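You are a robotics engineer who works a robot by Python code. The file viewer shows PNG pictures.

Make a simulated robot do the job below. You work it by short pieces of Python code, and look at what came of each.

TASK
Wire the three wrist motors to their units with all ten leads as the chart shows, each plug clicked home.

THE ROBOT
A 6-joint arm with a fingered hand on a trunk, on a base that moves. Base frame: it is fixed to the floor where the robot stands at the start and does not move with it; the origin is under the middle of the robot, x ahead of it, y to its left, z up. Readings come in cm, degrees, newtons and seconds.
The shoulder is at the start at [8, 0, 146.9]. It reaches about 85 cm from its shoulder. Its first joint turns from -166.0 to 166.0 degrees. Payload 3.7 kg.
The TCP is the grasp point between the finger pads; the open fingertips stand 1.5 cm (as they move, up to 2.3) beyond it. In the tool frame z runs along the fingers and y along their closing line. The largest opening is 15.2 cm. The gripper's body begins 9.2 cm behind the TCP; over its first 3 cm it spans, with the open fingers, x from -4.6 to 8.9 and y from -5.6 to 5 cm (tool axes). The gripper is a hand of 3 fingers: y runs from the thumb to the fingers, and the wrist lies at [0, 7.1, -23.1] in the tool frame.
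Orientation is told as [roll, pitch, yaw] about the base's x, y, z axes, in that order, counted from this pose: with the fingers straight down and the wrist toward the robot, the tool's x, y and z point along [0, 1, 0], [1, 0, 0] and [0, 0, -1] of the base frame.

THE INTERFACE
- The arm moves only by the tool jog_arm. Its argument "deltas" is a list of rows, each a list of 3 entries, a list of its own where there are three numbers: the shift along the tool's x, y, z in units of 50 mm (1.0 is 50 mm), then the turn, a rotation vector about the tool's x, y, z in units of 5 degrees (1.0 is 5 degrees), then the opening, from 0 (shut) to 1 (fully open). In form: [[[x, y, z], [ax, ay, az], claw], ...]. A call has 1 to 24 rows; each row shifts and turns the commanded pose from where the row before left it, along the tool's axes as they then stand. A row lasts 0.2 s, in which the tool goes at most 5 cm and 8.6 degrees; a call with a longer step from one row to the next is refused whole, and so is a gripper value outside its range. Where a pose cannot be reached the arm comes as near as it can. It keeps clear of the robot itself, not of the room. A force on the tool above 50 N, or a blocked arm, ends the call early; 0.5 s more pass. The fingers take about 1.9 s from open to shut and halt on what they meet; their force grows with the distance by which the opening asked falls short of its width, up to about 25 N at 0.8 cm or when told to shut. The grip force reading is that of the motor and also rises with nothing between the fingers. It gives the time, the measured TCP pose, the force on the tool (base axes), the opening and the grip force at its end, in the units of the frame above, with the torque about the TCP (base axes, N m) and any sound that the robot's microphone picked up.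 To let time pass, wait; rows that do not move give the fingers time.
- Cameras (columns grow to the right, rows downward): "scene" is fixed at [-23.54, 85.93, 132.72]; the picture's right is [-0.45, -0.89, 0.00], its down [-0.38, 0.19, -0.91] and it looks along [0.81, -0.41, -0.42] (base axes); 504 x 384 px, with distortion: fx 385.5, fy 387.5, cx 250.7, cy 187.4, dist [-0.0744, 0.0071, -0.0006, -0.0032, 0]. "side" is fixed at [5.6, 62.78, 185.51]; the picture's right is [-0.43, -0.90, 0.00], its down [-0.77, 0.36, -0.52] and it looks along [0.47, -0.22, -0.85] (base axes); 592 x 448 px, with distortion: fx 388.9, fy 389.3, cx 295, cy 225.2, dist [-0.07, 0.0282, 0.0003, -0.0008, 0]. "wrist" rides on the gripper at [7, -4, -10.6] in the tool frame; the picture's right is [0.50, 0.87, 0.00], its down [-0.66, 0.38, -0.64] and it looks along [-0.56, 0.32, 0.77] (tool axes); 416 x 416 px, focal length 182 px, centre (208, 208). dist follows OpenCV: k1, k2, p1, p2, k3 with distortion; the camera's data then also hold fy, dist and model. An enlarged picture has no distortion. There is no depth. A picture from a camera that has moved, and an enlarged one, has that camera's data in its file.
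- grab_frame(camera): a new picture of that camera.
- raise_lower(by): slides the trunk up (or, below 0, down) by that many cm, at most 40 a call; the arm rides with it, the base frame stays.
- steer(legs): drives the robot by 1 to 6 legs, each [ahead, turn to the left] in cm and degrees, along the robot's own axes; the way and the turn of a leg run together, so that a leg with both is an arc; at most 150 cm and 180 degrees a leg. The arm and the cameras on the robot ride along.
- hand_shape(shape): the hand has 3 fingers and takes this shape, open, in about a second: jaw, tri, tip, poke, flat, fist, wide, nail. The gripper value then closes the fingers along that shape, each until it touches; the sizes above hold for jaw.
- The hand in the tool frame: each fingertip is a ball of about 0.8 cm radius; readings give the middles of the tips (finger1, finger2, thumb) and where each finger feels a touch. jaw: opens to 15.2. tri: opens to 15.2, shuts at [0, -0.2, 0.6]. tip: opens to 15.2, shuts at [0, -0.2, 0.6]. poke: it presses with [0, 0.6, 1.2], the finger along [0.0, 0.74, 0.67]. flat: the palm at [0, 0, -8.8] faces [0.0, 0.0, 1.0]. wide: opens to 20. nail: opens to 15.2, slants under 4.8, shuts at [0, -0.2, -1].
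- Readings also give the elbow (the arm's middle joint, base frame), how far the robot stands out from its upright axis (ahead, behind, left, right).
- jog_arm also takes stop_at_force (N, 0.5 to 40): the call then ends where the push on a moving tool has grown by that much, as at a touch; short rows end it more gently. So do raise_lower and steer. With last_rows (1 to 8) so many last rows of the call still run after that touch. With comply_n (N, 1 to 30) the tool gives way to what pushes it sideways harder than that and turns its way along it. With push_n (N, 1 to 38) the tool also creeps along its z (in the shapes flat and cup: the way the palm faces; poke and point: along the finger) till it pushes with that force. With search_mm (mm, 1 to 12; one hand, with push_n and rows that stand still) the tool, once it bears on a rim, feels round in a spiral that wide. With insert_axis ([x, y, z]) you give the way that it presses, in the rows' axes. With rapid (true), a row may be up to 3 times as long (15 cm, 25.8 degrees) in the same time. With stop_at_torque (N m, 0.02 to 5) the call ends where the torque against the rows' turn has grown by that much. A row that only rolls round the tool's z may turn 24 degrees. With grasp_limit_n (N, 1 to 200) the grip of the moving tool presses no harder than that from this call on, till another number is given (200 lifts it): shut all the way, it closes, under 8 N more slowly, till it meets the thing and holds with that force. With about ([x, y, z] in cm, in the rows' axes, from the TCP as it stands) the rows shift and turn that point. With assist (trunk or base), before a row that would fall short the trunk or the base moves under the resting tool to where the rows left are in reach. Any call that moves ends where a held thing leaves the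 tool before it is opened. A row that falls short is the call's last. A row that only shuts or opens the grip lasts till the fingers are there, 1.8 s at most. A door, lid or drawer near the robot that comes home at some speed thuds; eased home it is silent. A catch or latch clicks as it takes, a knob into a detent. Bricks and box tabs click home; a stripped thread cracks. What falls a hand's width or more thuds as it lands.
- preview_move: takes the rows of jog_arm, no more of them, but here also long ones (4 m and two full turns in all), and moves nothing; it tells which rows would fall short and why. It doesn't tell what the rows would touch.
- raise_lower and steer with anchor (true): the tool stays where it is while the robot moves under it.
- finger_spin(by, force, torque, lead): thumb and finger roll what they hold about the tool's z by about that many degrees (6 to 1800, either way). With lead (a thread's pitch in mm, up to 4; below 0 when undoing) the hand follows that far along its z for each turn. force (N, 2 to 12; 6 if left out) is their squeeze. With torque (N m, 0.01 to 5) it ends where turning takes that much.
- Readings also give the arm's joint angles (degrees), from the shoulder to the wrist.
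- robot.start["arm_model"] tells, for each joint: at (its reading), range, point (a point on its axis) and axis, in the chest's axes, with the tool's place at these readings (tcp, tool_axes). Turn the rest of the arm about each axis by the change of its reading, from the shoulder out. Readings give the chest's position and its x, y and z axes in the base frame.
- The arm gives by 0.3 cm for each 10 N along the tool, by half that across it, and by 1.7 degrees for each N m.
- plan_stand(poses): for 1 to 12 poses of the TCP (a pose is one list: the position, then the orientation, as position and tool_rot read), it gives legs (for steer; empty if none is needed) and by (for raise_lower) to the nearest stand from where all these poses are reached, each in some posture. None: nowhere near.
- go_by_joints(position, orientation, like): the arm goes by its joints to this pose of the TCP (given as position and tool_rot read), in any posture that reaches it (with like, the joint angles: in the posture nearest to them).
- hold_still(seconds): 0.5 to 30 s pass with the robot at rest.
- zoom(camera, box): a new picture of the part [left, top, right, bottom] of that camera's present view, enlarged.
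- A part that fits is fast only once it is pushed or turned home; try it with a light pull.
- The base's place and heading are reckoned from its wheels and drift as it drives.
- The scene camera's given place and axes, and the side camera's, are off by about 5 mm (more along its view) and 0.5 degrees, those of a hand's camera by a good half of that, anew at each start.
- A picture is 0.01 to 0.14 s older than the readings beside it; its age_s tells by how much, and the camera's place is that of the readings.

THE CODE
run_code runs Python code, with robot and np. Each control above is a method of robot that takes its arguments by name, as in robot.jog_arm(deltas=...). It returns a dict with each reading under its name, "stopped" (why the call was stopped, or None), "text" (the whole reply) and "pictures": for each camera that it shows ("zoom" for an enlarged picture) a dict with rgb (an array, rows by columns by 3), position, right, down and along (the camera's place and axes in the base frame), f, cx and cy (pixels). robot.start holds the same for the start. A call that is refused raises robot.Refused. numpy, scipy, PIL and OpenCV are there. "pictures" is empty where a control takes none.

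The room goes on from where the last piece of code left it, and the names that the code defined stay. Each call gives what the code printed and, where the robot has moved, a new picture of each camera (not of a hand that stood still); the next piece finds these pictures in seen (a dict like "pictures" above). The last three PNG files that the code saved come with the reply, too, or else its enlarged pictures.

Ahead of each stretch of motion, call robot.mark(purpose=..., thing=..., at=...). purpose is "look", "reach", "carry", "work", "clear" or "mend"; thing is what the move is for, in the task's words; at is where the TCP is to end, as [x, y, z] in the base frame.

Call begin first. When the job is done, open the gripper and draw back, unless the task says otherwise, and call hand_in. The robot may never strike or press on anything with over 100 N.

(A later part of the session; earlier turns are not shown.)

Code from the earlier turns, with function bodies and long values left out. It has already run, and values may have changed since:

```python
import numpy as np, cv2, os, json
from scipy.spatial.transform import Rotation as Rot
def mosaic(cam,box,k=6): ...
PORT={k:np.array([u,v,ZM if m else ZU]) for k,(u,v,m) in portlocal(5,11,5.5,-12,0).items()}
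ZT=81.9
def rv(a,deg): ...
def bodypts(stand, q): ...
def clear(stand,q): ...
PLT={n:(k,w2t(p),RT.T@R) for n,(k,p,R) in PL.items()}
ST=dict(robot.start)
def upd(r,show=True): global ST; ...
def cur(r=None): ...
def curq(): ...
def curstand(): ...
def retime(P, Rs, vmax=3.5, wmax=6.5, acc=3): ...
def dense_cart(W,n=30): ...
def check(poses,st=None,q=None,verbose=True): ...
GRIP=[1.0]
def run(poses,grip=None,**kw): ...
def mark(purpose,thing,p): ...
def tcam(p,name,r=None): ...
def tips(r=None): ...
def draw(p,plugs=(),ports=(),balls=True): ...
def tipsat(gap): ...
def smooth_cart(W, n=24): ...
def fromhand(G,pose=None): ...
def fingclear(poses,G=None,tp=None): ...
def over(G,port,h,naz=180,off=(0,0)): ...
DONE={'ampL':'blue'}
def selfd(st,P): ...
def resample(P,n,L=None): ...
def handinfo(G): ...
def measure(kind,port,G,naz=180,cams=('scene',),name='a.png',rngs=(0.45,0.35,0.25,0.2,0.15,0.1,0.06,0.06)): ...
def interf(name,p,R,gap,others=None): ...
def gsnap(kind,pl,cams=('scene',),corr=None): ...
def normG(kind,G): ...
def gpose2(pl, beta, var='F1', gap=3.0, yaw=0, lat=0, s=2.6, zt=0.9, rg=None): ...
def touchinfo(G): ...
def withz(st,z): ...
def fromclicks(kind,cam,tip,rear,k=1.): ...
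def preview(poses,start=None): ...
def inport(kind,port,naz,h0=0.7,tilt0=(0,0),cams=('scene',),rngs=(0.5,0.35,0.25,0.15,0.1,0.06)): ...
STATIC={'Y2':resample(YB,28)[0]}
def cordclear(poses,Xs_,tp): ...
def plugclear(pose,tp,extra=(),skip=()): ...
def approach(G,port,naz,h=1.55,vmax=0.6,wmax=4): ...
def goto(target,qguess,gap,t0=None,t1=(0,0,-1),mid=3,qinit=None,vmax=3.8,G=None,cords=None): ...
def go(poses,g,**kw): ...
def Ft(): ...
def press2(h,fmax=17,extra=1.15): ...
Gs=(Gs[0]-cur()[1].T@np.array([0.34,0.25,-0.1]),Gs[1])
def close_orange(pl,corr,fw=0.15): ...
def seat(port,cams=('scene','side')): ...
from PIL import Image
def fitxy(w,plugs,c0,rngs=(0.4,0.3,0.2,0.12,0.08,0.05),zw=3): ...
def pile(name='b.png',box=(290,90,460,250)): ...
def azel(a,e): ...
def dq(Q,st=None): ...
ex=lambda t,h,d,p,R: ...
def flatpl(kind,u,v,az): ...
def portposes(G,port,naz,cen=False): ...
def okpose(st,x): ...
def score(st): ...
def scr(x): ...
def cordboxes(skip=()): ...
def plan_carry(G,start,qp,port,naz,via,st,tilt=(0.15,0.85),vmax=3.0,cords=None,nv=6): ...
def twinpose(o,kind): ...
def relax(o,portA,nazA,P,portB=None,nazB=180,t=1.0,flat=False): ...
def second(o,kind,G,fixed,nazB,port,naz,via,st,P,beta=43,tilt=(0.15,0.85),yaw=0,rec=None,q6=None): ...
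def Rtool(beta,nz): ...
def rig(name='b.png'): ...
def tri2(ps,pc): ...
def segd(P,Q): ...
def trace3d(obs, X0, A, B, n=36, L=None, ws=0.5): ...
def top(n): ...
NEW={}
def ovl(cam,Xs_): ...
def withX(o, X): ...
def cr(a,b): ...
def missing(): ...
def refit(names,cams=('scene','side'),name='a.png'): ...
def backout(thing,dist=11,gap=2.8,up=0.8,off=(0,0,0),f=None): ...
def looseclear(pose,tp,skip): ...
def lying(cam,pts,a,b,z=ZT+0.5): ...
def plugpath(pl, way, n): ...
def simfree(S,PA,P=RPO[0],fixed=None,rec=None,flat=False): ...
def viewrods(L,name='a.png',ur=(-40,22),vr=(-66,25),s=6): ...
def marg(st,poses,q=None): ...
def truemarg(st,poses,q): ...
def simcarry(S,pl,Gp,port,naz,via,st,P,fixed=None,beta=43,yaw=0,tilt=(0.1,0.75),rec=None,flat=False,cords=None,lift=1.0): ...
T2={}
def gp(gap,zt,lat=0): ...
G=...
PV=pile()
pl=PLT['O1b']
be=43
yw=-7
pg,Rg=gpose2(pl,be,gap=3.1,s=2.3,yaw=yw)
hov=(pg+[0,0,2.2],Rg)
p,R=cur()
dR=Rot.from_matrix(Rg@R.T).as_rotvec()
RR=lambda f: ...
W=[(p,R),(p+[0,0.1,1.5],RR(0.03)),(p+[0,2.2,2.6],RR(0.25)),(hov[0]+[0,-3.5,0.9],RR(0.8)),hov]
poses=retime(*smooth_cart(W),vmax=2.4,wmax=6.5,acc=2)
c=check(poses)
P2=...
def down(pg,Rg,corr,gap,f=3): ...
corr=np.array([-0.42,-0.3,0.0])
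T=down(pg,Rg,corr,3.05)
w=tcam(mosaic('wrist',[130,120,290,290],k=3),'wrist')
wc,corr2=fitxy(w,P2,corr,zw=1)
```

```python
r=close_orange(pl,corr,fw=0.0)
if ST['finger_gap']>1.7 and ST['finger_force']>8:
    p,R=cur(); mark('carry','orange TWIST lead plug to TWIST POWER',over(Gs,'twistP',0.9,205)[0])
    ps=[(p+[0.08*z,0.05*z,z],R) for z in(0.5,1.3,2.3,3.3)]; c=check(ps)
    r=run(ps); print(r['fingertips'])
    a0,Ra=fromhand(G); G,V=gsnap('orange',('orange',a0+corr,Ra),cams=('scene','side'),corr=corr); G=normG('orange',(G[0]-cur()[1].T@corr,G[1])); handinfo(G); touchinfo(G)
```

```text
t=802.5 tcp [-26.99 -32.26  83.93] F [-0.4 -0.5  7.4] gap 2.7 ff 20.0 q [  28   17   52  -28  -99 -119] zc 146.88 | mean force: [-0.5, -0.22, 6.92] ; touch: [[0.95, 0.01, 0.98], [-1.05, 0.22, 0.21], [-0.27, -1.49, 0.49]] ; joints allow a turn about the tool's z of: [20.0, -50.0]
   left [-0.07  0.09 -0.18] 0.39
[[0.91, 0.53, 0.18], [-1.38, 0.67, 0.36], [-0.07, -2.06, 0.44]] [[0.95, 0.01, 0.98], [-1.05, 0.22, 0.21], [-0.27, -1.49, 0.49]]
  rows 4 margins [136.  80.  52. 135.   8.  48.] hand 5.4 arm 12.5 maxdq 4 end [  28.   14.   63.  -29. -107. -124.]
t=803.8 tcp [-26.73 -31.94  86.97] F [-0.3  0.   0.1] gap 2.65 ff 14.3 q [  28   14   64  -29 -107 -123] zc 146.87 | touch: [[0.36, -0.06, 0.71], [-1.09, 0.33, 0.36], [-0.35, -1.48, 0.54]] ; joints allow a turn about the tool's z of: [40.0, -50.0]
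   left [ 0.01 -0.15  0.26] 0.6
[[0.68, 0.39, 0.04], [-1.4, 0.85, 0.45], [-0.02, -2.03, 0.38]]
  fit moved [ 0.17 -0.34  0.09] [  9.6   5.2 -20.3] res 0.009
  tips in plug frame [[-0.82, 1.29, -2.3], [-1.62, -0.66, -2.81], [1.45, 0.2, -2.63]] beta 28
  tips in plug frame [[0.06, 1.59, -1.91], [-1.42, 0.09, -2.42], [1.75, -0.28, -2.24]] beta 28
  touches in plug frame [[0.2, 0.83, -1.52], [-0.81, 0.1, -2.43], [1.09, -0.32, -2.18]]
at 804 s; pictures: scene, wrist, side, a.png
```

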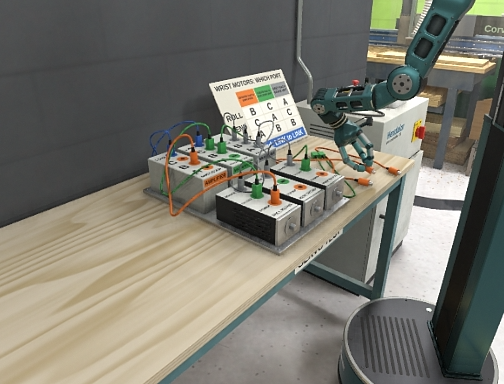

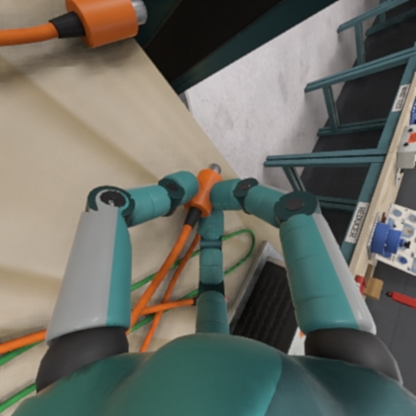

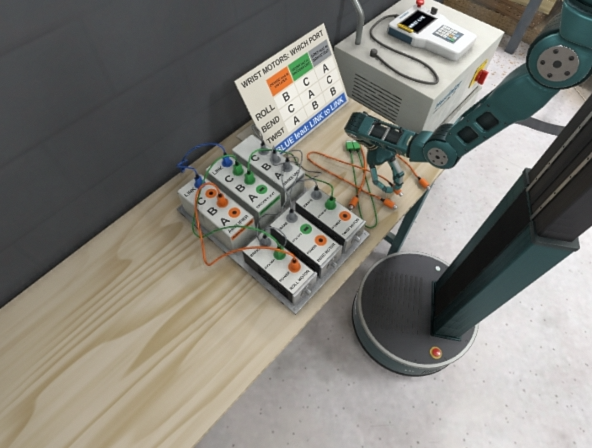

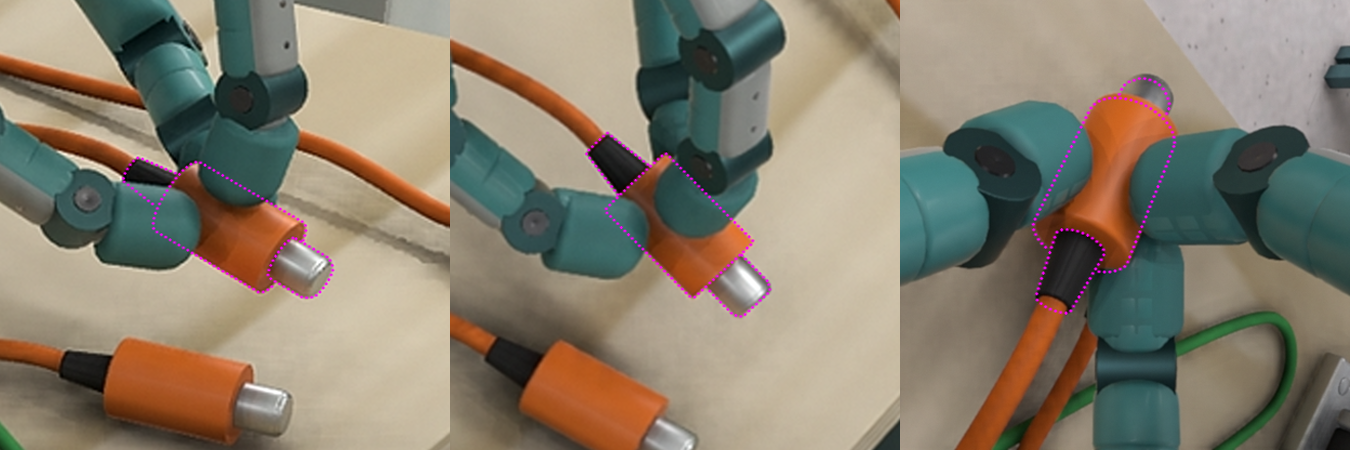

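```python
tpo=np.array(ST['fingertips'])
for nz in(175,190,205,220,235,250):
    x=over(G,'twistP',0,nz); o=okpose(curstand(),x); x2=over(G,'twistP',5,nz); o2=okpose(curstand(),x2)
    print(nz,plugclear(x,tpo),plugclear(x,tipsat(3.0)),None if o is None else (int(o[0]),o[1].round().tolist(),np.round(clear(curstand(),o[1]),1)),None if o2 is None else int(o2[0]),cordclear([x],[STATIC['G2']],tpo))
naz=222
via=[(-27,-30.5,89),(-25,-24,94.5),(-23.6,-15.5,96.5),(-23,-11.4,94.3)]
Dn,full,c=plan_carry(G,cur(),curq(),'twistP',naz,via,curstand(),tilt=(0.05,0.75),vmax=2.8)
print([fromhand(G,x)[0].round().astype(int).tolist() for x in full]); print(c['Q'][::2].round().astype(int).tolist()); print([plugclear(x,tpo) for x in full]); print(min((selfd(curstand(),bodypts(curstand(),q)[0])-bodypts(curstand(),q)[1]).min().round(1) for q in c['Q']))
```

```text
175 3.6 3.3 (8, [-36.0, -7.0, 103.0, -54.0, -107.0, -52.0], array([ 6.8, 18. ])) 2 [4.9]
190 3.1 2.9 (8, [-33.0, -13.0, 109.0, -54.0, -92.0, -61.0], array([ 6.5, 18.2])) 9 [4.6]
205 2.6 2.3 (0, [-27.0, -18.0, 113.0, -50.0, -75.0, -74.0], array([ 6. , 18.1])) 0 [4.0]
220 2.1 1.8 (-8, [-16.0, -22.0, 115.0, -41.0, -55.0, -93.0], array([ 5.4, 18.2])) -7 [3.3]
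235 1.6 1.3 (-10, [-2.0, -23.0, 116.0, -16.0, -41.0, -126.0], array([ 4.6, 18.1])) -9 [1.9]
250 1.1 0.9 (-5, [10.0, -20.0, 114.0, 17.0, -42.0, -168.0], array([ 3.8, 17.4])) -4 [0.8]
  rows 19 margins [138.  44.  22. 124.   5.  41.] hand 6.2 arm 11.6 maxdq 9 end [ -14.  -22.  121.  -36.  -57. -100.]
[[-29, -32, 86], [-28, -32, 86], [-28, -31, 87], [-27, -31, 89], [-27, -30, 90], [-26, -28, 92], [-25, -26, 93], [-25, -24, 94], [-25, -22, 95], [-24, -20, 96], [-24, -18, 96], [-23, -15, 96], [-23, -12, 95], [-23, -11, 94], [-23, -11, 93], [-23, -11, 93], [-23, -11, 92], [-23, -11, 92], [-23, -11, 92]]
[[26, 13, 66, -30, -107, -124], [20, 8, 79, -34, -108, -127], [12, 4, 94, -38, -109, -130], [4, 0, 108, -39, -110, -130], [-3, -3, 120, -39, -110, -124], [-9, -5, 125, -39, -108, -112], [-15, -6, 122, -36, -101, -98], [-17, -12, 121, -35, -84, -98], [-15, -19, 121, -36, -66, -99], [-14, -22, 121, -36, -57, -100]]
[14.9, 14.4, 13.4, 12.2, 10.8, 9.6, 8.8, 8.6, 8.6, 7.9, 7.0, 5.5, 4.3, 3.4, 2.8, 2.4, 2.3, 2.5, 2.6]
-2.0
at 804 s; pictures: none, as the robot has not moved
```

```python
naz=191
via=[(-27,-30.5,89),(-24.5,-24,94),(-23.2,-15.5,95.8),(-23,-11.5,94.0)]
for tl in((0.05,0.75),(0.0,0.6)):
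    Dn,full,c=plan_carry(G,cur(),curq(),'twistP',naz,via,curstand(),tilt=tl,vmax=2.8)
    print([fromhand(G,x)[0].round().astype(int).tolist() for x in full]); print(c['Q'][::2].round().astype(int).tolist()); print([plugclear(x,tpo) for x in full]); print([(selfd(curstand(),bodypts(curstand(),q)[0])-bodypts(curstand(),q)[1]).min().round(1) for q in c['Q']]); print([int(np.degrees(np.arcsin(-fromhand(G,x)[1][2,2]))) for x in full])
```

```text
rows 17 margins [131.  53.  27. 110.   5.  46.] hand 7.7 arm 9.8 maxdq 11 end [-33. -13. 114. -54. -94. -67.]
[[-29, -32, 86], [-28, -32, 86], [-28, -31, 87], [-28, -31, 88], [-27, -30, 89], [-26, -29, 90], [-26, -28, 92], [-25, -26, 93], [-25, -24, 94], [-24, -22, 95], [-24, -21, 95], [-23, -18, 96], [-23, -16, 96], [-23, -13, 95], [-23, -11, 94], [-23, -11, 93], [-23, -11, 92]]
[[26, 13, 66, -30, -107, -123], [19, 9, 75, -36, -108, -125], [10, 5, 88, -43, -109, -126], [0, 2, 99, -48, -110, -126], [-9, -2, 110, -51, -110, -121], [-17, -5, 117, -53, -109, -111], [-24, -7, 120, -54, -105, -97], [-31, -10, 117, -53, -99, -78], [-33, -13, 114, -54, -94, -67]]
[14.7, 13.7, 12.8, 12.2, 10.9, 9.7, 8.5, 7.6, 7.4, 7.3, 7.0, 6.3, 5.5, 4.9, 3.9, 3.5, 3.4]
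[np.float64(7.5), np.float64(7.5), np.float64(7.5), np.float64(7.5), np.float64(7.5), np.float64(7.5), np.float64(7.5), np.float64(7.5), np.float64(7.5), np.float64(7.5), np.float64(7.5), np.float64(7.5), np.float64(7.0), np.float64(6.3), np.float64(5.3), np.float64(4.3), np.float64(3.7)]
[16, 18, 20, 23, 27, 30, 35, 40, 45, 52, 58, 64, 70, 77, 83, 87, 89]
  rows 16 margins [131.  53.  23. 110.   5.  49.] hand 7.8 arm 11.2 maxdq 8 end [-33. -13. 114. -54. -94. -67.]
[[-29, -32, 86], [-28, -32, 86], [-28, -31, 87], [-28, -31, 88], [-27, -30, 89], [-26, -29, 90], [-26, -28, 92], [-25, -26, 93], [-25, -24, 94], [-24, -22, 95], [-24, -20, 95], [-23, -18, 96], [-23, -15, 96], [-23, -12, 94], [-23, -11, 93], [-23, -11, 92]]
[[26, 13, 67, -30, -107, -123], [20, 8, 79, -36, -109, -123], [11, 2, 94, -42, -110, -122], [2, -2, 107, -46, -110, -119], [-6, -6, 117, -48, -110, -111], [-15, -9, 123, -50, -108, -100], [-24, -10, 122, -51, -103, -87], [-32, -12, 116, -53, -96, -71]]
[14.8, 14.2, 13.7, 12.8, 11.7, 10.5, 9.4, 8.8, 8.5, 8.2, 7.4, 6.5, 5.3, 4.4, 3.6, 3.4]
[np.float64(7.5), np.float64(7.5), np.float64(7.5), np.float64(7.5), np.float64(7.5), np.float64(7.5), np.float64(7.5), np.float64(7.5), np.float64(7.5), np.float64(6.7), np.float64(5.9), np.float64(5.4), np.float64(5.2), np.float64(4.9), np.float64(4.3), np.float64(3.7)]
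[17, 19, 23, 28, 32, 37, 43, 49, 55, 61, 67, 73, 78, 83, 87, 89]
at 804 s; pictures: none, as the robot has not moved
```

```python
if preview(full):
    r=run(full)
    G,V=measure('orange','twistP',G,naz,cams=('scene','side')); G=normG('orange',G); handinfo(G)
    PV=pile(box=(270,110,440,260))
```

```text
preview: every row is in reach
t=807.7 tcp [-23.89 -11.37  94.89] F [ 0.2 -0.2 -0.9] gap 2.77 ff 14.4 q [-33 -13 115 -54 -94 -67] zc 146.87 | touch: [[0.6, 0.07, 0.73], [-1.17, 0.45, 0.32], [-0.24, -1.35, 0.36]] ; joints allow a turn about the tool's z of: [40.0, -40.0]
   left [ 0.01  0.14 -0.11] 0.06
cam fix [ 0.09 -0.17 -0.21  0.5  -0.22 -0.1 ] res 0.008 n 216
  fit moved [-0.16  0.33 -0.04] [-4.9 -1.4  4. ] res 0.008
  true-reading [ 0.13 -0.12 -0.1 ] plug-port [-0.23 -0.14  2.65] tilt/yaw [ 0.9  4.9 -4.1]
  tips in plug frame [[-0.02, 1.61, -1.57], [-1.61, 0.01, -2.56], [1.51, -0.23, -2.35]] beta 32
at 808 s; pictures: scene, wrist, side, a.png, b.png
```

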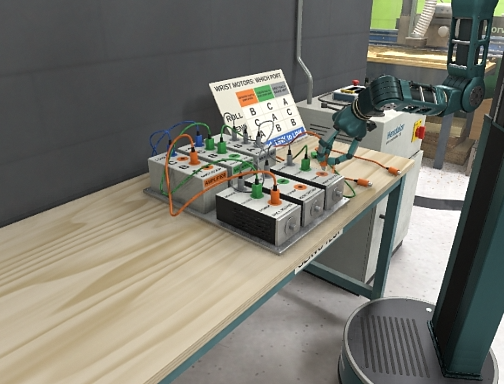

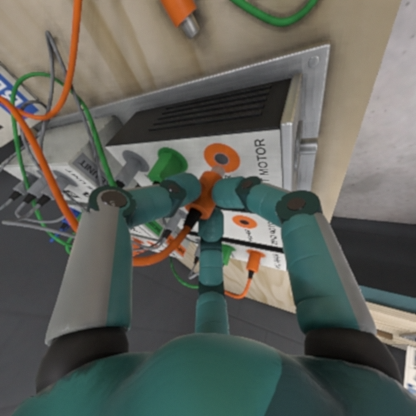

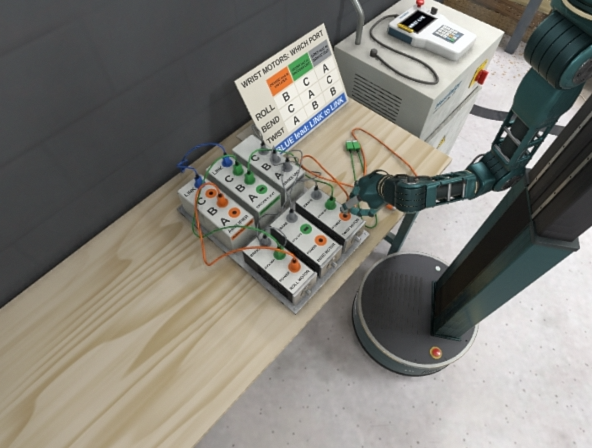

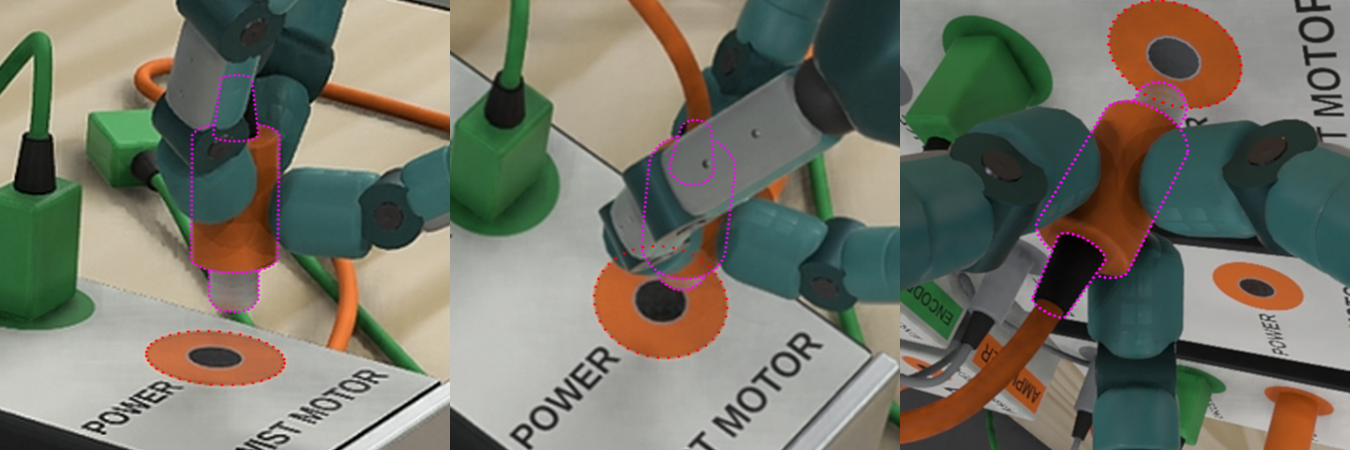

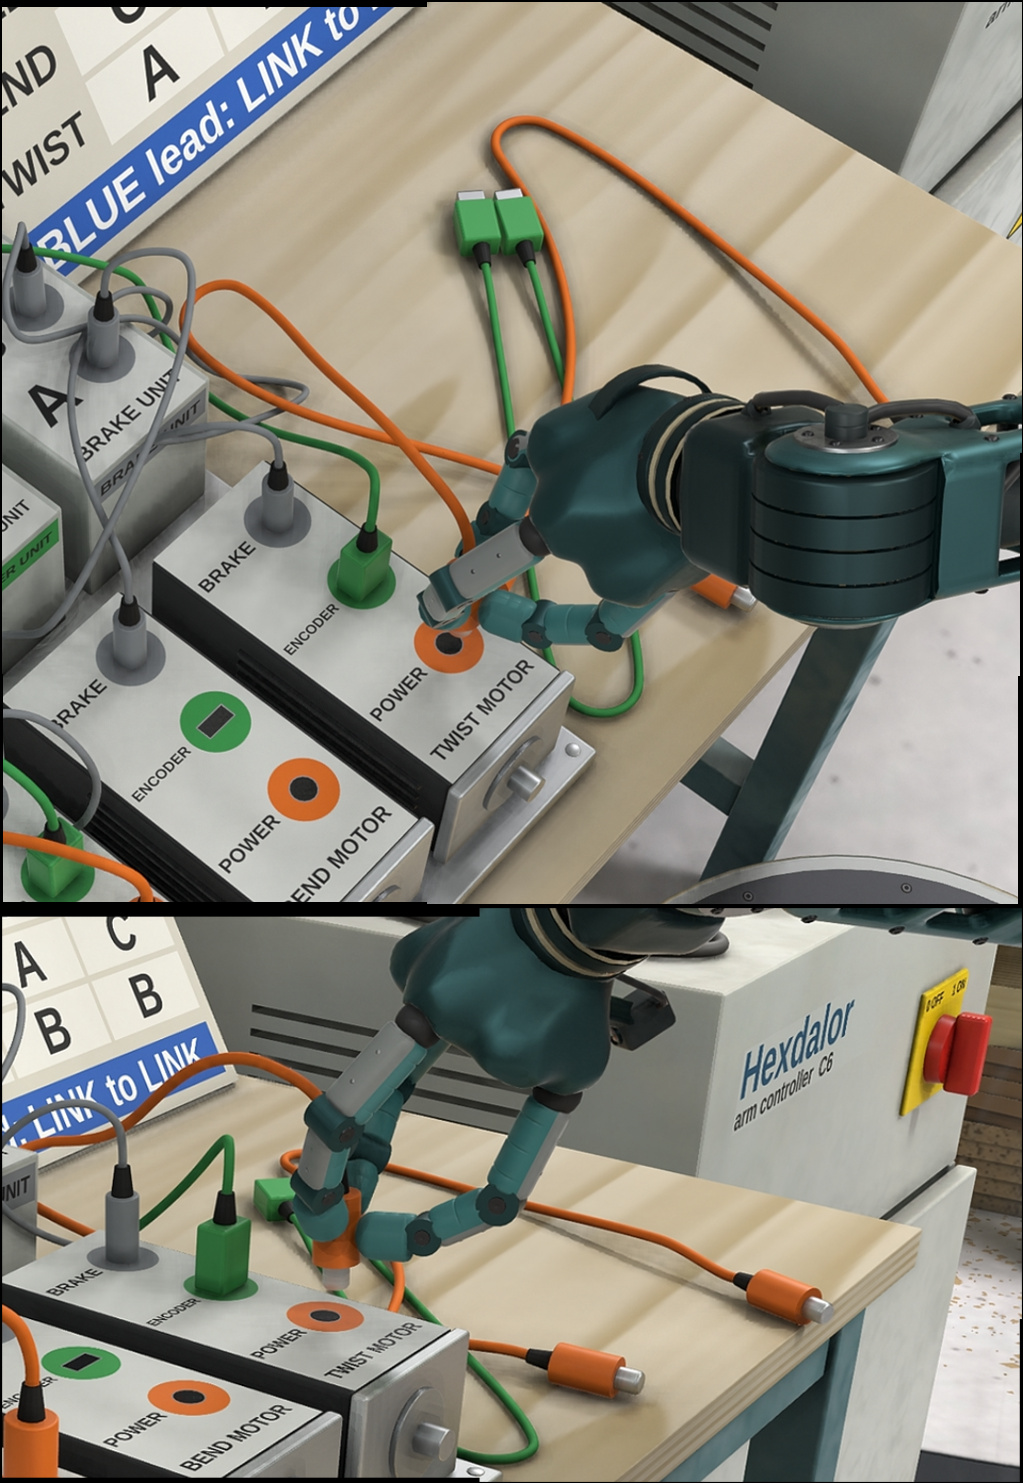

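```python
if approach(G,'twistP',naz,h=1.55):
    G,V=measure('orange','twistP',G,naz,cams=('scene','side')); G=normG('orange',G); handinfo(G)
```

```text
rows 3 margins [127.  53.  35. 105.  20. 109.] hand 6.9 arm 17.3 maxdq 4 end [-37. -13. 105. -59. -93. -56.]
t=808.7 tcp [-23.84 -11.08  93.65] F [-1.   0.1 -0.6] gap 2.72 ff 14.3 q [-37 -13 109 -59 -95 -59] zc 146.87 | touch: [[0.52, 0.05, 0.81], [-1.27, 0.36, 0.28], [-0.32, -1.4, 0.44]] ; joints allow a turn about the tool's z of: [50.0, -50.0]
   left [-0.03 -0.08  0.08] 0.22
cam fix [ 0.05 -0.23 -0.19  0.44 -0.31 -0.1 ] res 0.008 n 198
  fit moved [-0.13  0.1  -0.11] [ -0.7   0.4 -11.6] res 0.007
  true-reading [ 0.1  -0.19 -0.08] plug-port [0.01 0.02 1.5 ] tilt/yaw [-0.   0.3 11.7]
  tips in plug frame [[-0.08, 1.58, -1.53], [-1.6, 0.05, -2.51], [1.45, -0.25, -2.32]] beta 32
at 809 s; pictures: scene, wrist, side, a.png
```

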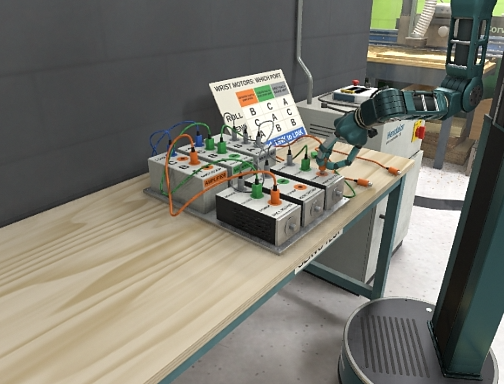

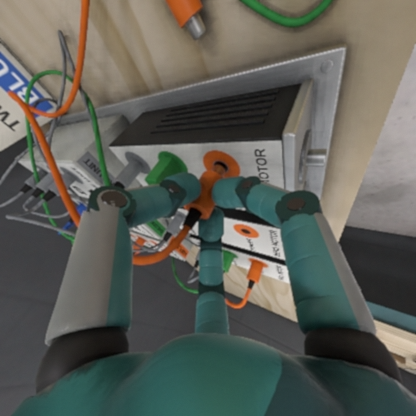

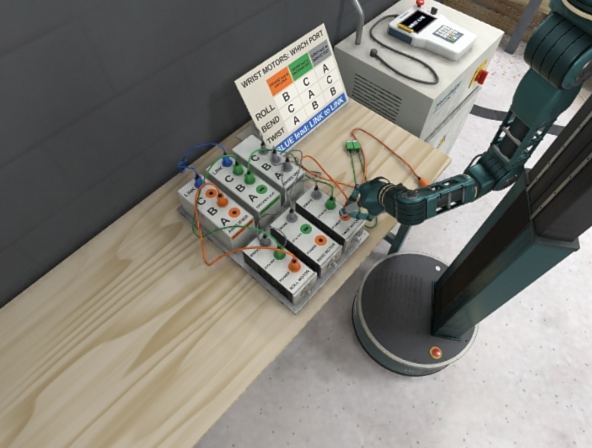

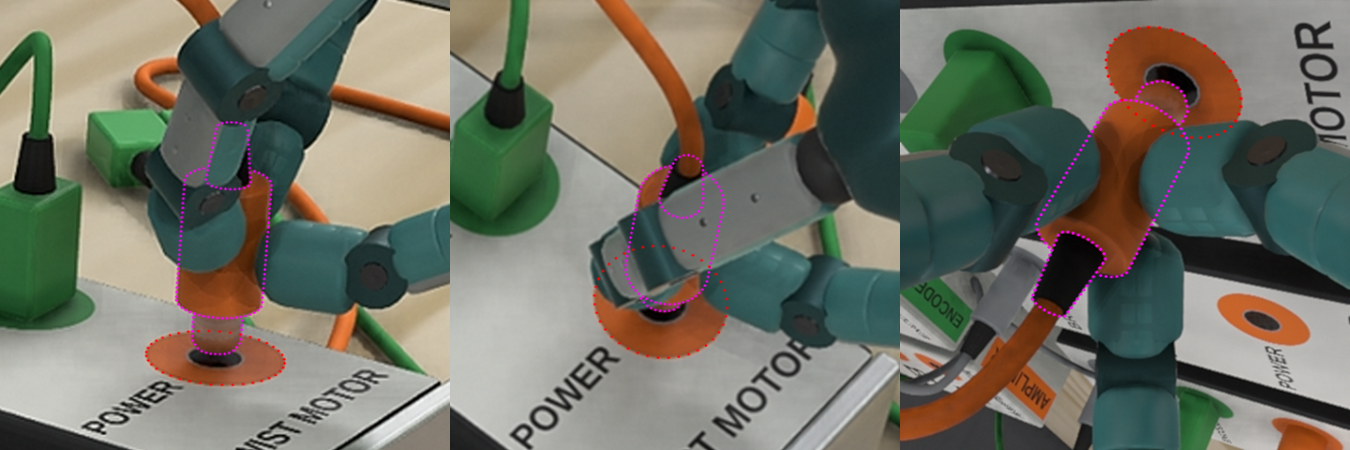

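```python
def push_orange(G,port,naz,what):
    mark('work','press '+what+' home',over(G,port,0,naz)[0])
    r=run([over(G,port,h,naz) for h in [1.35,1.15,1.0,0.85,0.7,0.55,0.4]],grip=np.array([1.3,1.3,0,0,0,0,0])/15.2,stop_at_force=3.5,grasp_limit_n=200); d=fromhand(G)[0]-PORT[port]; print('   plug-port',d.round(2),np.array(ST['fingertips']).round(2).tolist())
    if d[2]>1.05: print('RIM?'); return False
    GRIP[0]=0.
    ok=press2(d[2]); h=(fromhand(G)[0]-PORT[port])[2]; print(ok,round(h,2))
    inport('orange',port,naz,max(0,h) if not ok else 0.03,cams=('scene','side'),rngs=(0.3,0.25,0.15,0.1,0.06)); return ok
ok=push_orange(G,'twistP',naz,'the orange plug at TWIST POWER')
```

```text
t=810.7 tcp [-23.89 -11.21  92.88] F [-1.8 -1.3 -0.6] gap 2.72 ff 24.6 q [-38 -13 108 -59 -94 -57] zc 146.87 | touch: [[0.74, -0.06, 0.93], [-1.28, 0.41, 0.3], [-0.24, -1.32, 0.39]] ; joints allow a turn about the tool's z of: [60.0, -50.0] ; stopped in row 7: the force on the tool changed by as much as was asked; the commanded pose now lies on the row's line, as far along as the tool got
   left [ 0.03  0.11 -0.33] 0.33
   plug-port [-0.04 -0.1   0.73] [[0.68, 0.38, 0.07], [-1.42, 0.8, 0.27], [-0.03, -1.76, 0.35]]
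t=813.0 tcp [-23.95 -11.11  92.15] F [-0.6 -0.3 -2.9] gap 2.72 ff 24.7 q [-38 -13 106 -59 -94 -56] zc 146.85 | touch: [[0.82, -0.06, 0.98], [-1.17, 0.41, 0.29], [-0.26, -1.28, 0.43]] ; joints allow a turn about the tool's z of: [70.0, -50.0] ; heard: snap ; stopped in row 9: the force on the tool changed by as much as was asked; the commanded pose now lies on the row's line, as far along as the tool got
   left [-0.03 -0.17 -1.15] 0.36
True 0.0
cam fix [-0.06 -0.19 -0.26  0.39 -0.19 -0.01] res 0.010 n 209
  h 0.06 tilt [ 0.6 -2.6] off [-0.02 -0.02] top leans [-0.05 -0.01] res 0.009 true-reading [-0.04 -0.15 -0.17]
at 813 s; pictures: scene, wrist, side, a.png
```

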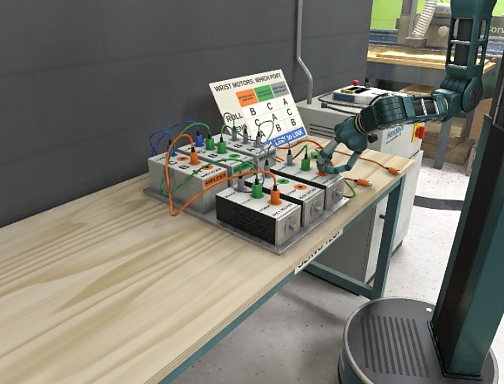

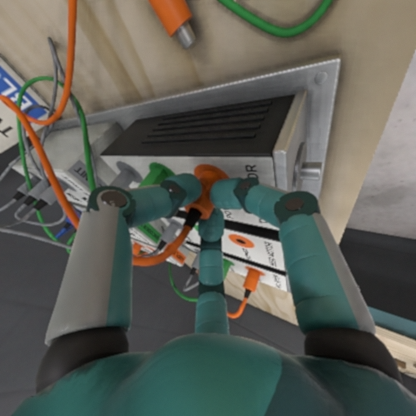

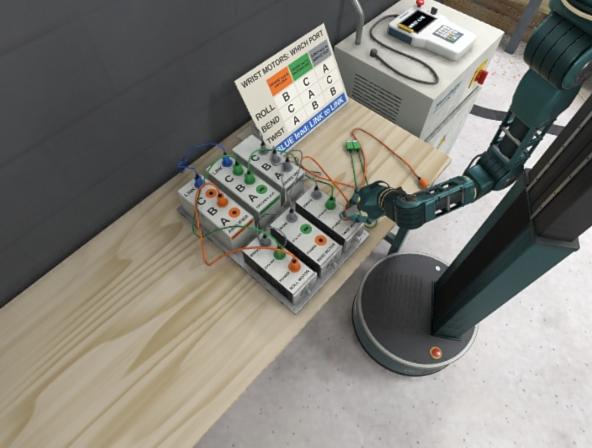

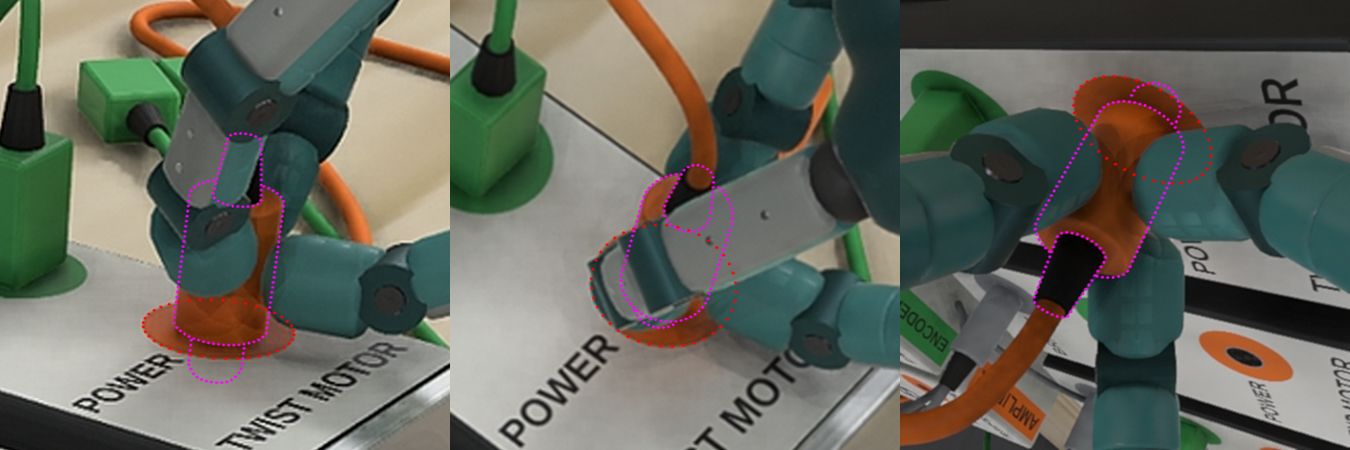

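```python
DONE['twistP']='orange'; PLT.pop('O1b',None)
p,R=cur(); a=R[:,2]; off=np.array([0,0,-0.35])
W=[(p,R),(p-a*2.5+[0,0,0.4],R),(p-a*5+[0,-0.3,0.3],rv([0,0,1],3)@R),(p-a*8.5+[0.3,-1.2,0],rv([0,0,1],12)@R)]
ps=retime(*smooth_cart(W),vmax=2.4,wmax=6,acc=2); c=check(ps); print([plugclear(x,tipsat(3.3)) for x in ps]); print(min((selfd(curstand(),bodypts(curstand(),q)[0])-bodypts(curstand(),q)[1]).min().round(1) for q in c['Q']))
ps=[(p+off,R)]+[(x+off,y) for x,y in ps]
if c['m']>2 and preview(ps):
    mark('clear','orange plug at TWIST POWER',ps[-1][0]); r=run(ps,grip=3.3/15.2)
    print('twistP',np.round(seat('twistP')[:2],2)); PV=pile(box=(270,110,440,260))
```

```text
rows 5 margins [121.  41.  17. 104.  16. 102.] hand 8.0 arm 18.8 maxdq 7 end [-43. -25. 130. -59. -94. -70.]
[0.2, 1.3, 3.0, 4.9, 5.7]
-0.8
   preview: every row is in reach
t=814.7 tcp [-27.88 -13.94  99.26] F [ 0.5 -1.  -0.5] gap 3.27 ff 0.0 q [-43 -25 129 -59 -94 -69] zc 146.87 | joints allow a turn about the tool's z of: [40.0, 0.0]
   left [ 0.    0.09 -0.24] 0.41
twistP [0.06 1.24]
at 815 s; pictures: scene, wrist, side, b.png
```

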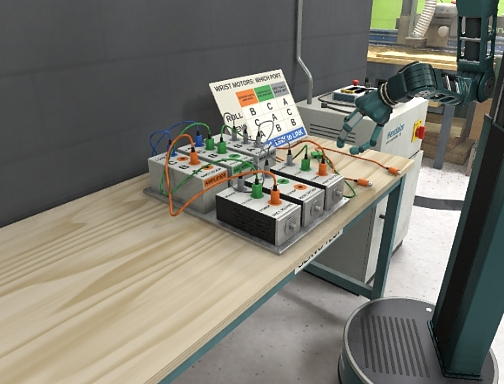

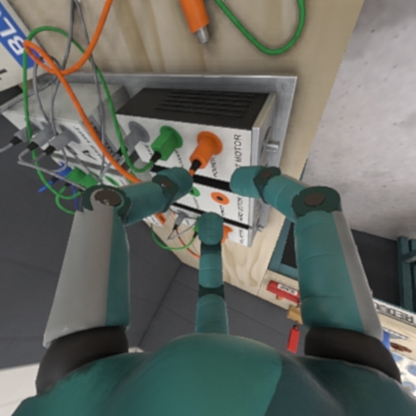

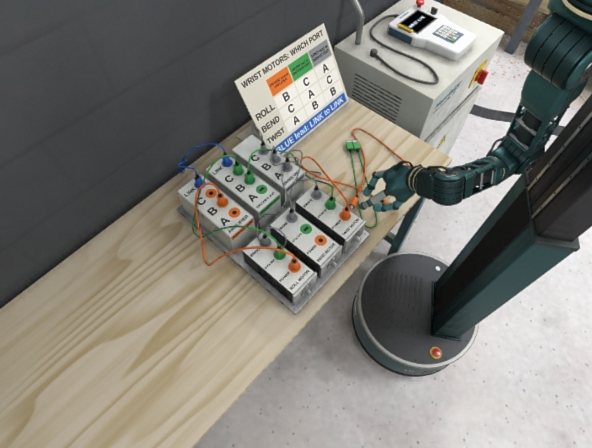

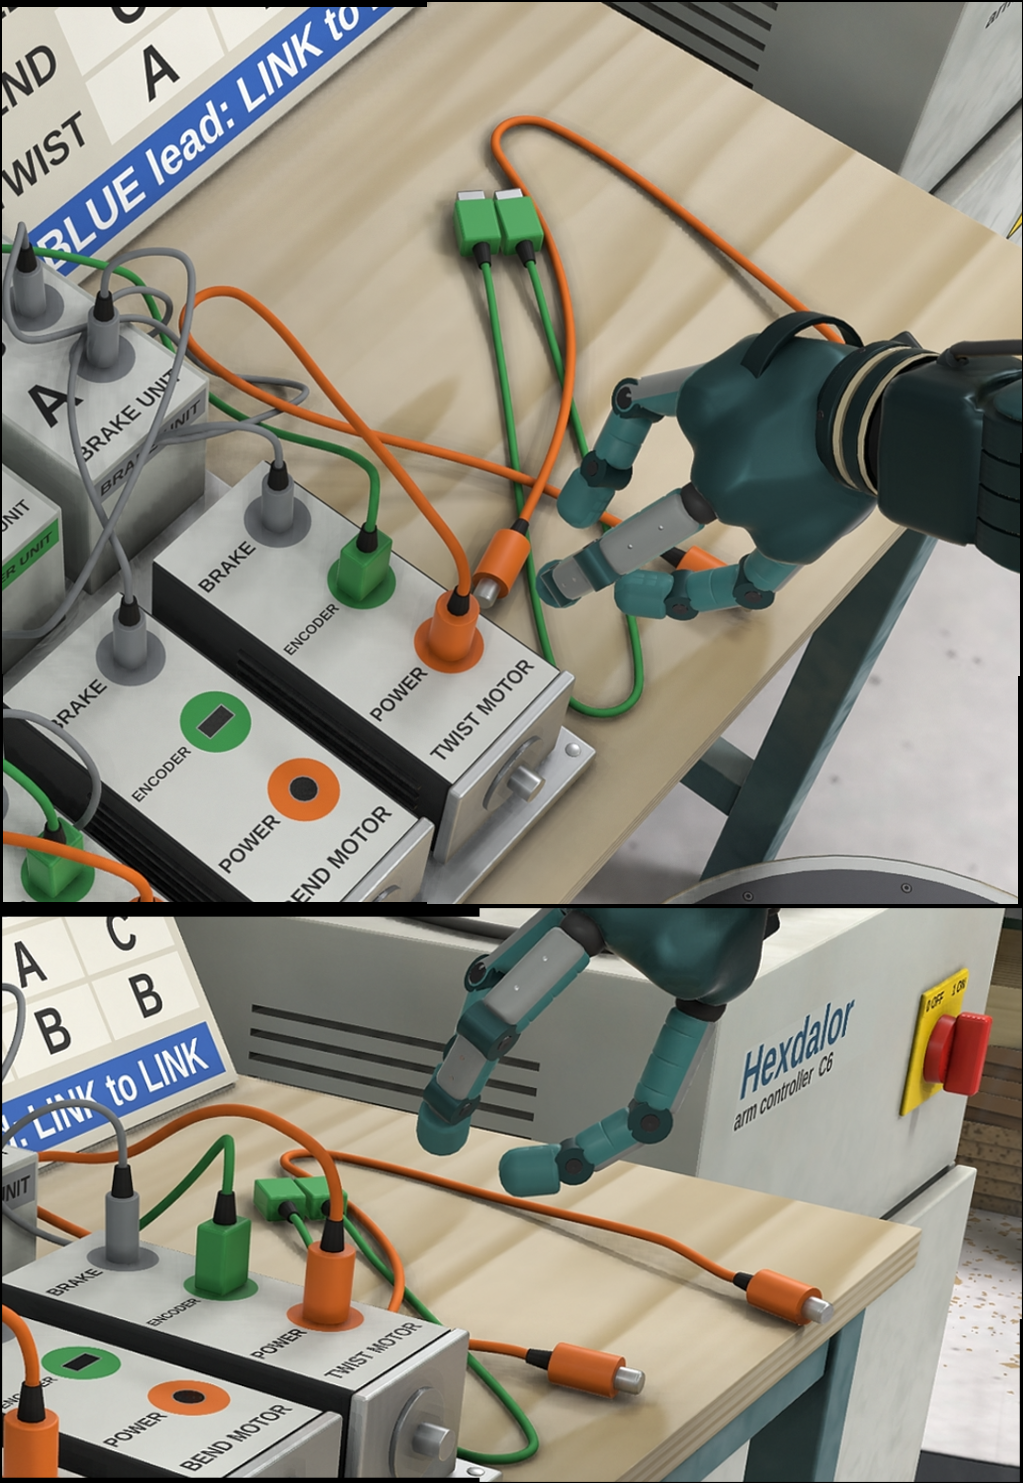

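```python
def scl(pts,PV): 
    k=PV[1]['rgb'].shape[1]/PV[0]['rgb'].shape[1]; h=PV[0]['rgb'].shape[0]; return [((x)*k,(y-h)*k) for x,y in pts]
refit(['O1a','O2b','O2a'],cams=('side','scene'))
pa=PLT['O1a']; B_=(pa[1]-4.65*pa[2][:,2],-pa[2][:,2])
obs=[(PV[0],[(458,555),(430,505),(390,450),(340,395),(290,340),(245,300),(215,290),(190,305),(186,335),(215,370),(270,402),(340,430),(420,452),(500,472),(600,515)]),(PV[1],scl([(328,1165),(290,1128),(230,1112),(180,1125),(120,1152),(60,1160),(45,1210),(85,1235),(470,1347)],PV))]
X,L=trace3d(obs,np.vstack([top('twistP')[0],T2['a'][0]['X'][5:-5:2],B_[0]]),top('twistP'),B_,n=36,L=63); NEW['O1']=X; print(L,X[::2].round().astype(int).tolist())
pl=PLT['O2b']; st=curstand()
for be in(44,50):
    for yw in(-12,-4,4):
        x=gpose2(pl,be,gap=3.1,s=2.3,yaw=yw); x2=gpose2(pl,be,gap=4.8,s=2.3,yaw=yw,zt=3.3); o=okpose(st,x); q=o[1] if o else np.array([35,20,45,15,-100,-55.])
        print(be,yw,truemarg(st,[x,x2,(x[0]+[0,-0.5,3],x[1])],q),q.round(),cordclear([x,x2],[X],tipsat(4.8)),fingclear([x,x2],tp=tipsat(4.8)))
```

```text
O1a [-30.12 -27.79  82.91] -176.7 res 0.015 moved [-0.06  0.44  0.  ]
O2b [-20.18 -19.38  82.91] 105.2 res 0.013 moved [-0.18 -0.02  0.  ]
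O2a [-34.06 -42.31  82.91] 162.3 res 0.007 moved [-0.05  0.16  0.  ]
63.155624565512554 [[-23, -11, 95], [-21, -12, 97], [-18, -12, 98], [-15, -14, 97], [-12, -16, 95], [-9, -17, 94], [-7, -19, 92], [-4, -21, 90], [-1, -21, 89], [1, -19, 89], [-2, -17, 89], [-5, -18, 87], [-8, -20, 86], [-11, -22, 85], [-14, -24, 84], [-17, -26, 83], [-20, -27, 83], [-24, -27, 83]]
44 -12 [(5, 56), (-1, 66), (-2, 67)] [  39.   14.   57.   13. -109.  -55.] [-0.7, 1.3] -0.42
44 -4 [(6, 50), (0, 61), (-1, 62)] [  37.   18.   51.    9. -108.  -61.] [-0.1, 1.3] -0.42
44 4 [(8, 43), (0, 56), (0, 57)] [  34.   22.   44.    5. -106.  -67.] [-0.5, 1.5] -0.42
50 -12 [(3, 62), (-2, 71), (-3, 72)] [  35.   12.   63.   11. -111.  -49.] [-0.4, 1.5] -0.37
50 -4 [(4, 58), (-2, 67), (-3, 68)] [  33.   15.   58.    7. -111.  -56.] [-0.1, 1.4] -0.37
50 4 [(5, 53), (-1, 63), (-2, 64)] [  31.   18.   53.    3. -109.  -62.] [-0.1, 1.6] -0.37
at 815 s; pictures: a.png
```

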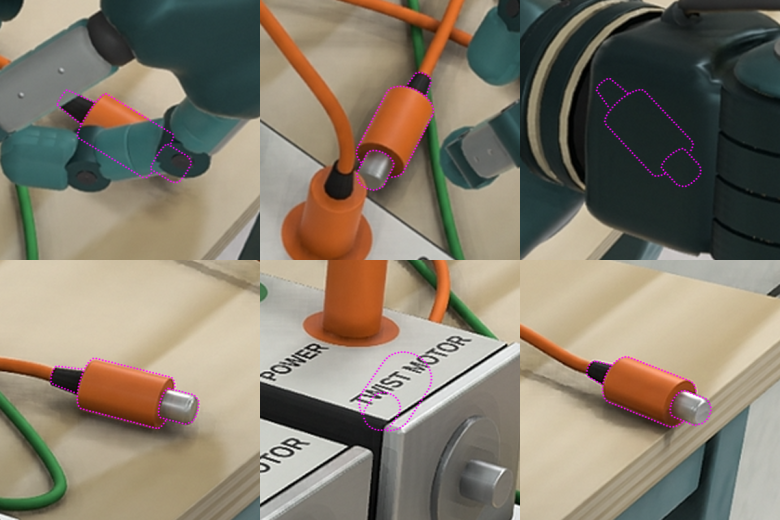

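```python
print([l for l in ST['text'].split('\n') if l.startswith(('trunk','chest p'))])
PLT['O1a']=flatpl('orange',-30.07,-28.1,-175)
for zc in(146.87,147.7):
  st=withz(curstand(),zc)
  for be in(39,43):
    for yw in(0,8,15):
        x=gpose2(pl,be,gap=3.1,s=2.3,yaw=yw); x2=gpose2(pl,be,gap=4.8,s=2.3,yaw=yw,zt=3.0); q=np.array([35,20,45,10,-100,-62.])
        print(zc,be,yw,truemarg(st,[x,x2,(x[0]+[0,-0.5,2.8],x[1])],q),fingclear([x],tp=tipsat(3.1)),fingclear([x2],tp=tipsat(4.8)))
```

```text
['trunk travel left (down, up): [-82.9, 1.1]', 'chest position: [34.41, -11.46, 146.87]']
146.87 39 0 [(12, 34), (3, 49), (2, 50)] -0.13 1.97
146.87 39 8 [None, (5, 41), (4, 43)] -0.13 1.97
146.87 39 15 [None, (9, 33), (7, 36)] -0.13 1.97
146.87 43 0 [(9, 44), (1, 55), (0, 56)] -0.12 1.98
146.87 43 8 [(12, 36), (3, 49), (1, 51)] -0.12 1.98
146.87 43 15 [(16, 26), (5, 44), (3, 46)] -0.12 1.98
147.7 39 0 [(17, 26), (6, 45), (4, 46)] -0.13 1.97
147.7 39 8 [None, (9, 36), (7, 38)] -0.13 1.97
147.7 39 15 [None, (14, 25), (11, 29)] -0.13 1.97
147.7 43 0 [(12, 39), (3, 51), (2, 53)] -0.12 1.98
147.7 43 8 [(16, 28), (5, 45), (4, 47)] -0.12 1.98
147.7 43 15 [None, (8, 39), (6, 41)] -0.12 1.98
at 815 s; pictures: none, as the robot has not moved
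```

```python
be=42; yw=5
def gp(gap,zt,lat=0): return gpose2(pl,be,gap=gap,s=2.2,yaw=yw,zt=zt,lat=lat)
mark('reach','second plug of the upper orange lead, to free the leads under it',gp(3.1,0.9)[0])
r=upd(robot.raise_lower(by=0.8))
STATIC['O1']=resample(NEW['O1'],46)[0][:30]
hov=gp(4.8,3.0)
poses,c=goto(hov,[33,20,46,5,-110,-68],4.8,t0=(0.1,-1,-0.1),t1=(0,0.2,-1),mid=2.5)
print(c['Q'][::2].round().astype(int).tolist()); print(cordclear(poses,list(STATIC.values()),tipsat(4.8))); print([plugclear(x,tipsat(4.8)) for x in poses]); print([looseclear(x,tipsat(4.8),()) for x in poses[-6:]])
```

```text
t=815.5 tcp [-27.7  -13.82 100.01] F [-0.4 -1.   0.9] gap 3.26 ff 0.0 q [-43 -25 129 -59 -94 -69] zc 147.59 | 
  rows 23 margins [118.  42.  18.  99.   4.  72.] hand 4.7 arm 8.6 maxdq 8 end [  35.   22.   48.    6. -111.  -69.]
   [[-28, -14, 100], [-28, -14, 100], [-29, -18, 96], [-29, -21, 91], [-28, -22, 88], [-24, -22, 87], [-20, -22, 87], [-20, -21, 87]]
   finger clearance 2.29 self -0.1
[[-43, -24, 129, -60, -95, -72], [-45, -18, 126, -64, -101, -85], [-43, -12, 120, -65, -108, -98], [-33, -10, 114, -58, -111, -100], [-21, -9, 109, -48, -111, -97], [-10, -7, 103, -39, -110, -93], [2, -3, 96, -30, -110, -90], [12, 4, 85, -21, -110, -89], [21, 12, 72, -13, -110, -87], [28, 18, 60, -5, -111, -82], [33, 21, 52, 3, -111, -73], [35, 22, 48, 6, -111, -69]]
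[5.2, 5.2, 5.3, 5.1, 4.8, 4.8, 4.6, 4.2, 4.0, 4.2, 4.7, 5.4, 6.3, 7.1, 6.6, 5.9, 5.3, 5.0, 4.5, 4.4, 4.7, 5.0, 5.2]
[6.2, 6.0, 5.7, 5.4, 5.0, 4.7, 4.3, 4.0, 3.7, 3.4, 3.6, 4.0, 4.6, 5.5, 5.9, 6.6, 7.0, 6.7, 6.5, 6.3, 6.2, 6.2, 6.1]
[{'O2b': 1.8}, {'O2b': 1.9}, {'O2b': 1.6}, {'O2b': 1.5}, {'O2b': 1.5}, {'O2b': 1.5}]
at 816 s; pictures: scene, wrist, side
```

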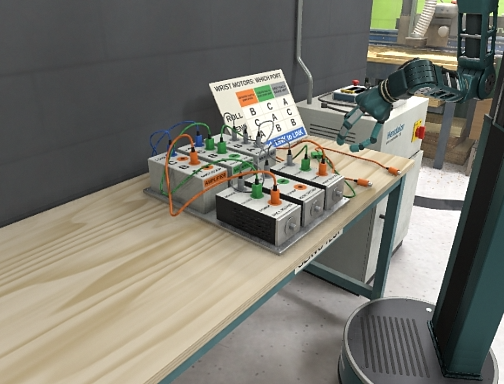

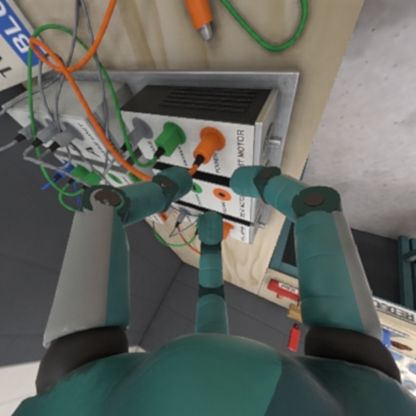

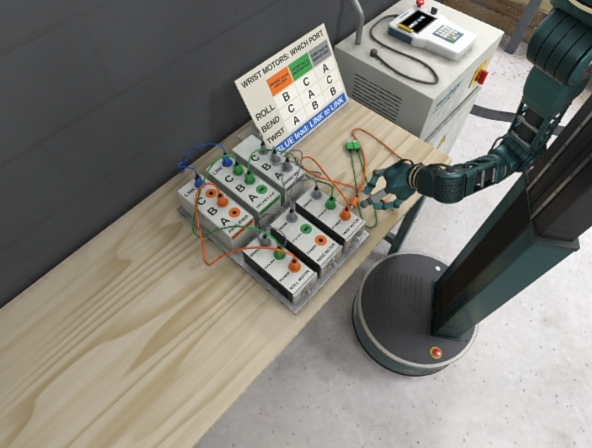

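```python
lc=[looseclear(x,tipsat(4.8),('O2b',)) for x in poses]; cc=cordclear(poses,[NEW['O1']],tipsat(4.8)); print(lc,cc)
if min([9]+[v for d_ in lc for v in d_.values()])>0.6 and min(cc)>0.3 and preview(poses):
    r=go(poses,np.interp(np.arange(len(poses)),[0,12],[3.3,4.8])/15.2)
    w=tcam(mosaic('wrist',[100,90,320,300],k=3),'wrist'); P2=[PLT['O2b']]; wc,corr=fitxy(w,P2,np.array([-0.2,0.0,0]),zw=1.5)
    Image.fromarray(draw(wc,P2,[],False)).save('b.png'); print((tips()+corr).round(2))
```

```text
[{}, {}, {}, {}, {}, {}, {}, {}, {}, {}, {}, {}, {}, {}, {}, {}, {}, {}, {}, {}, {}, {}, {}] [5.2, 5.1, 5.2, 5.0, 4.8, 4.9, 4.7, 4.3, 4.1, 4.2, 4.7, 4.9, 3.8, 3.0, 2.7, 2.8, 3.0, 3.1, 3.1, 2.7, 2.0, 1.5, 1.3]
   preview: every row is in reach
t=820.5 tcp [-19.86 -21.38  86.42] F [ 0.9 -0.9  0.5] gap 4.75 ff 0.1 q [  35   21   49    6 -111  -69] zc 147.57 | joints allow a turn about the tool's z of: [20.0, -110.0]
   left [0.19 0.08 0.05] 0.23
[-0.46  0.06 -0.11  0.    0.   -0.01] res 0.013 117 corr [-0.46  0.06 -0.11]
[[-21.28 -18.84  88.25]
 [-17.49 -20.96  84.65]
 [-22.71 -22.95  84.8 ]]
at 821 s; pictures: scene, wrist, side, b.png
```

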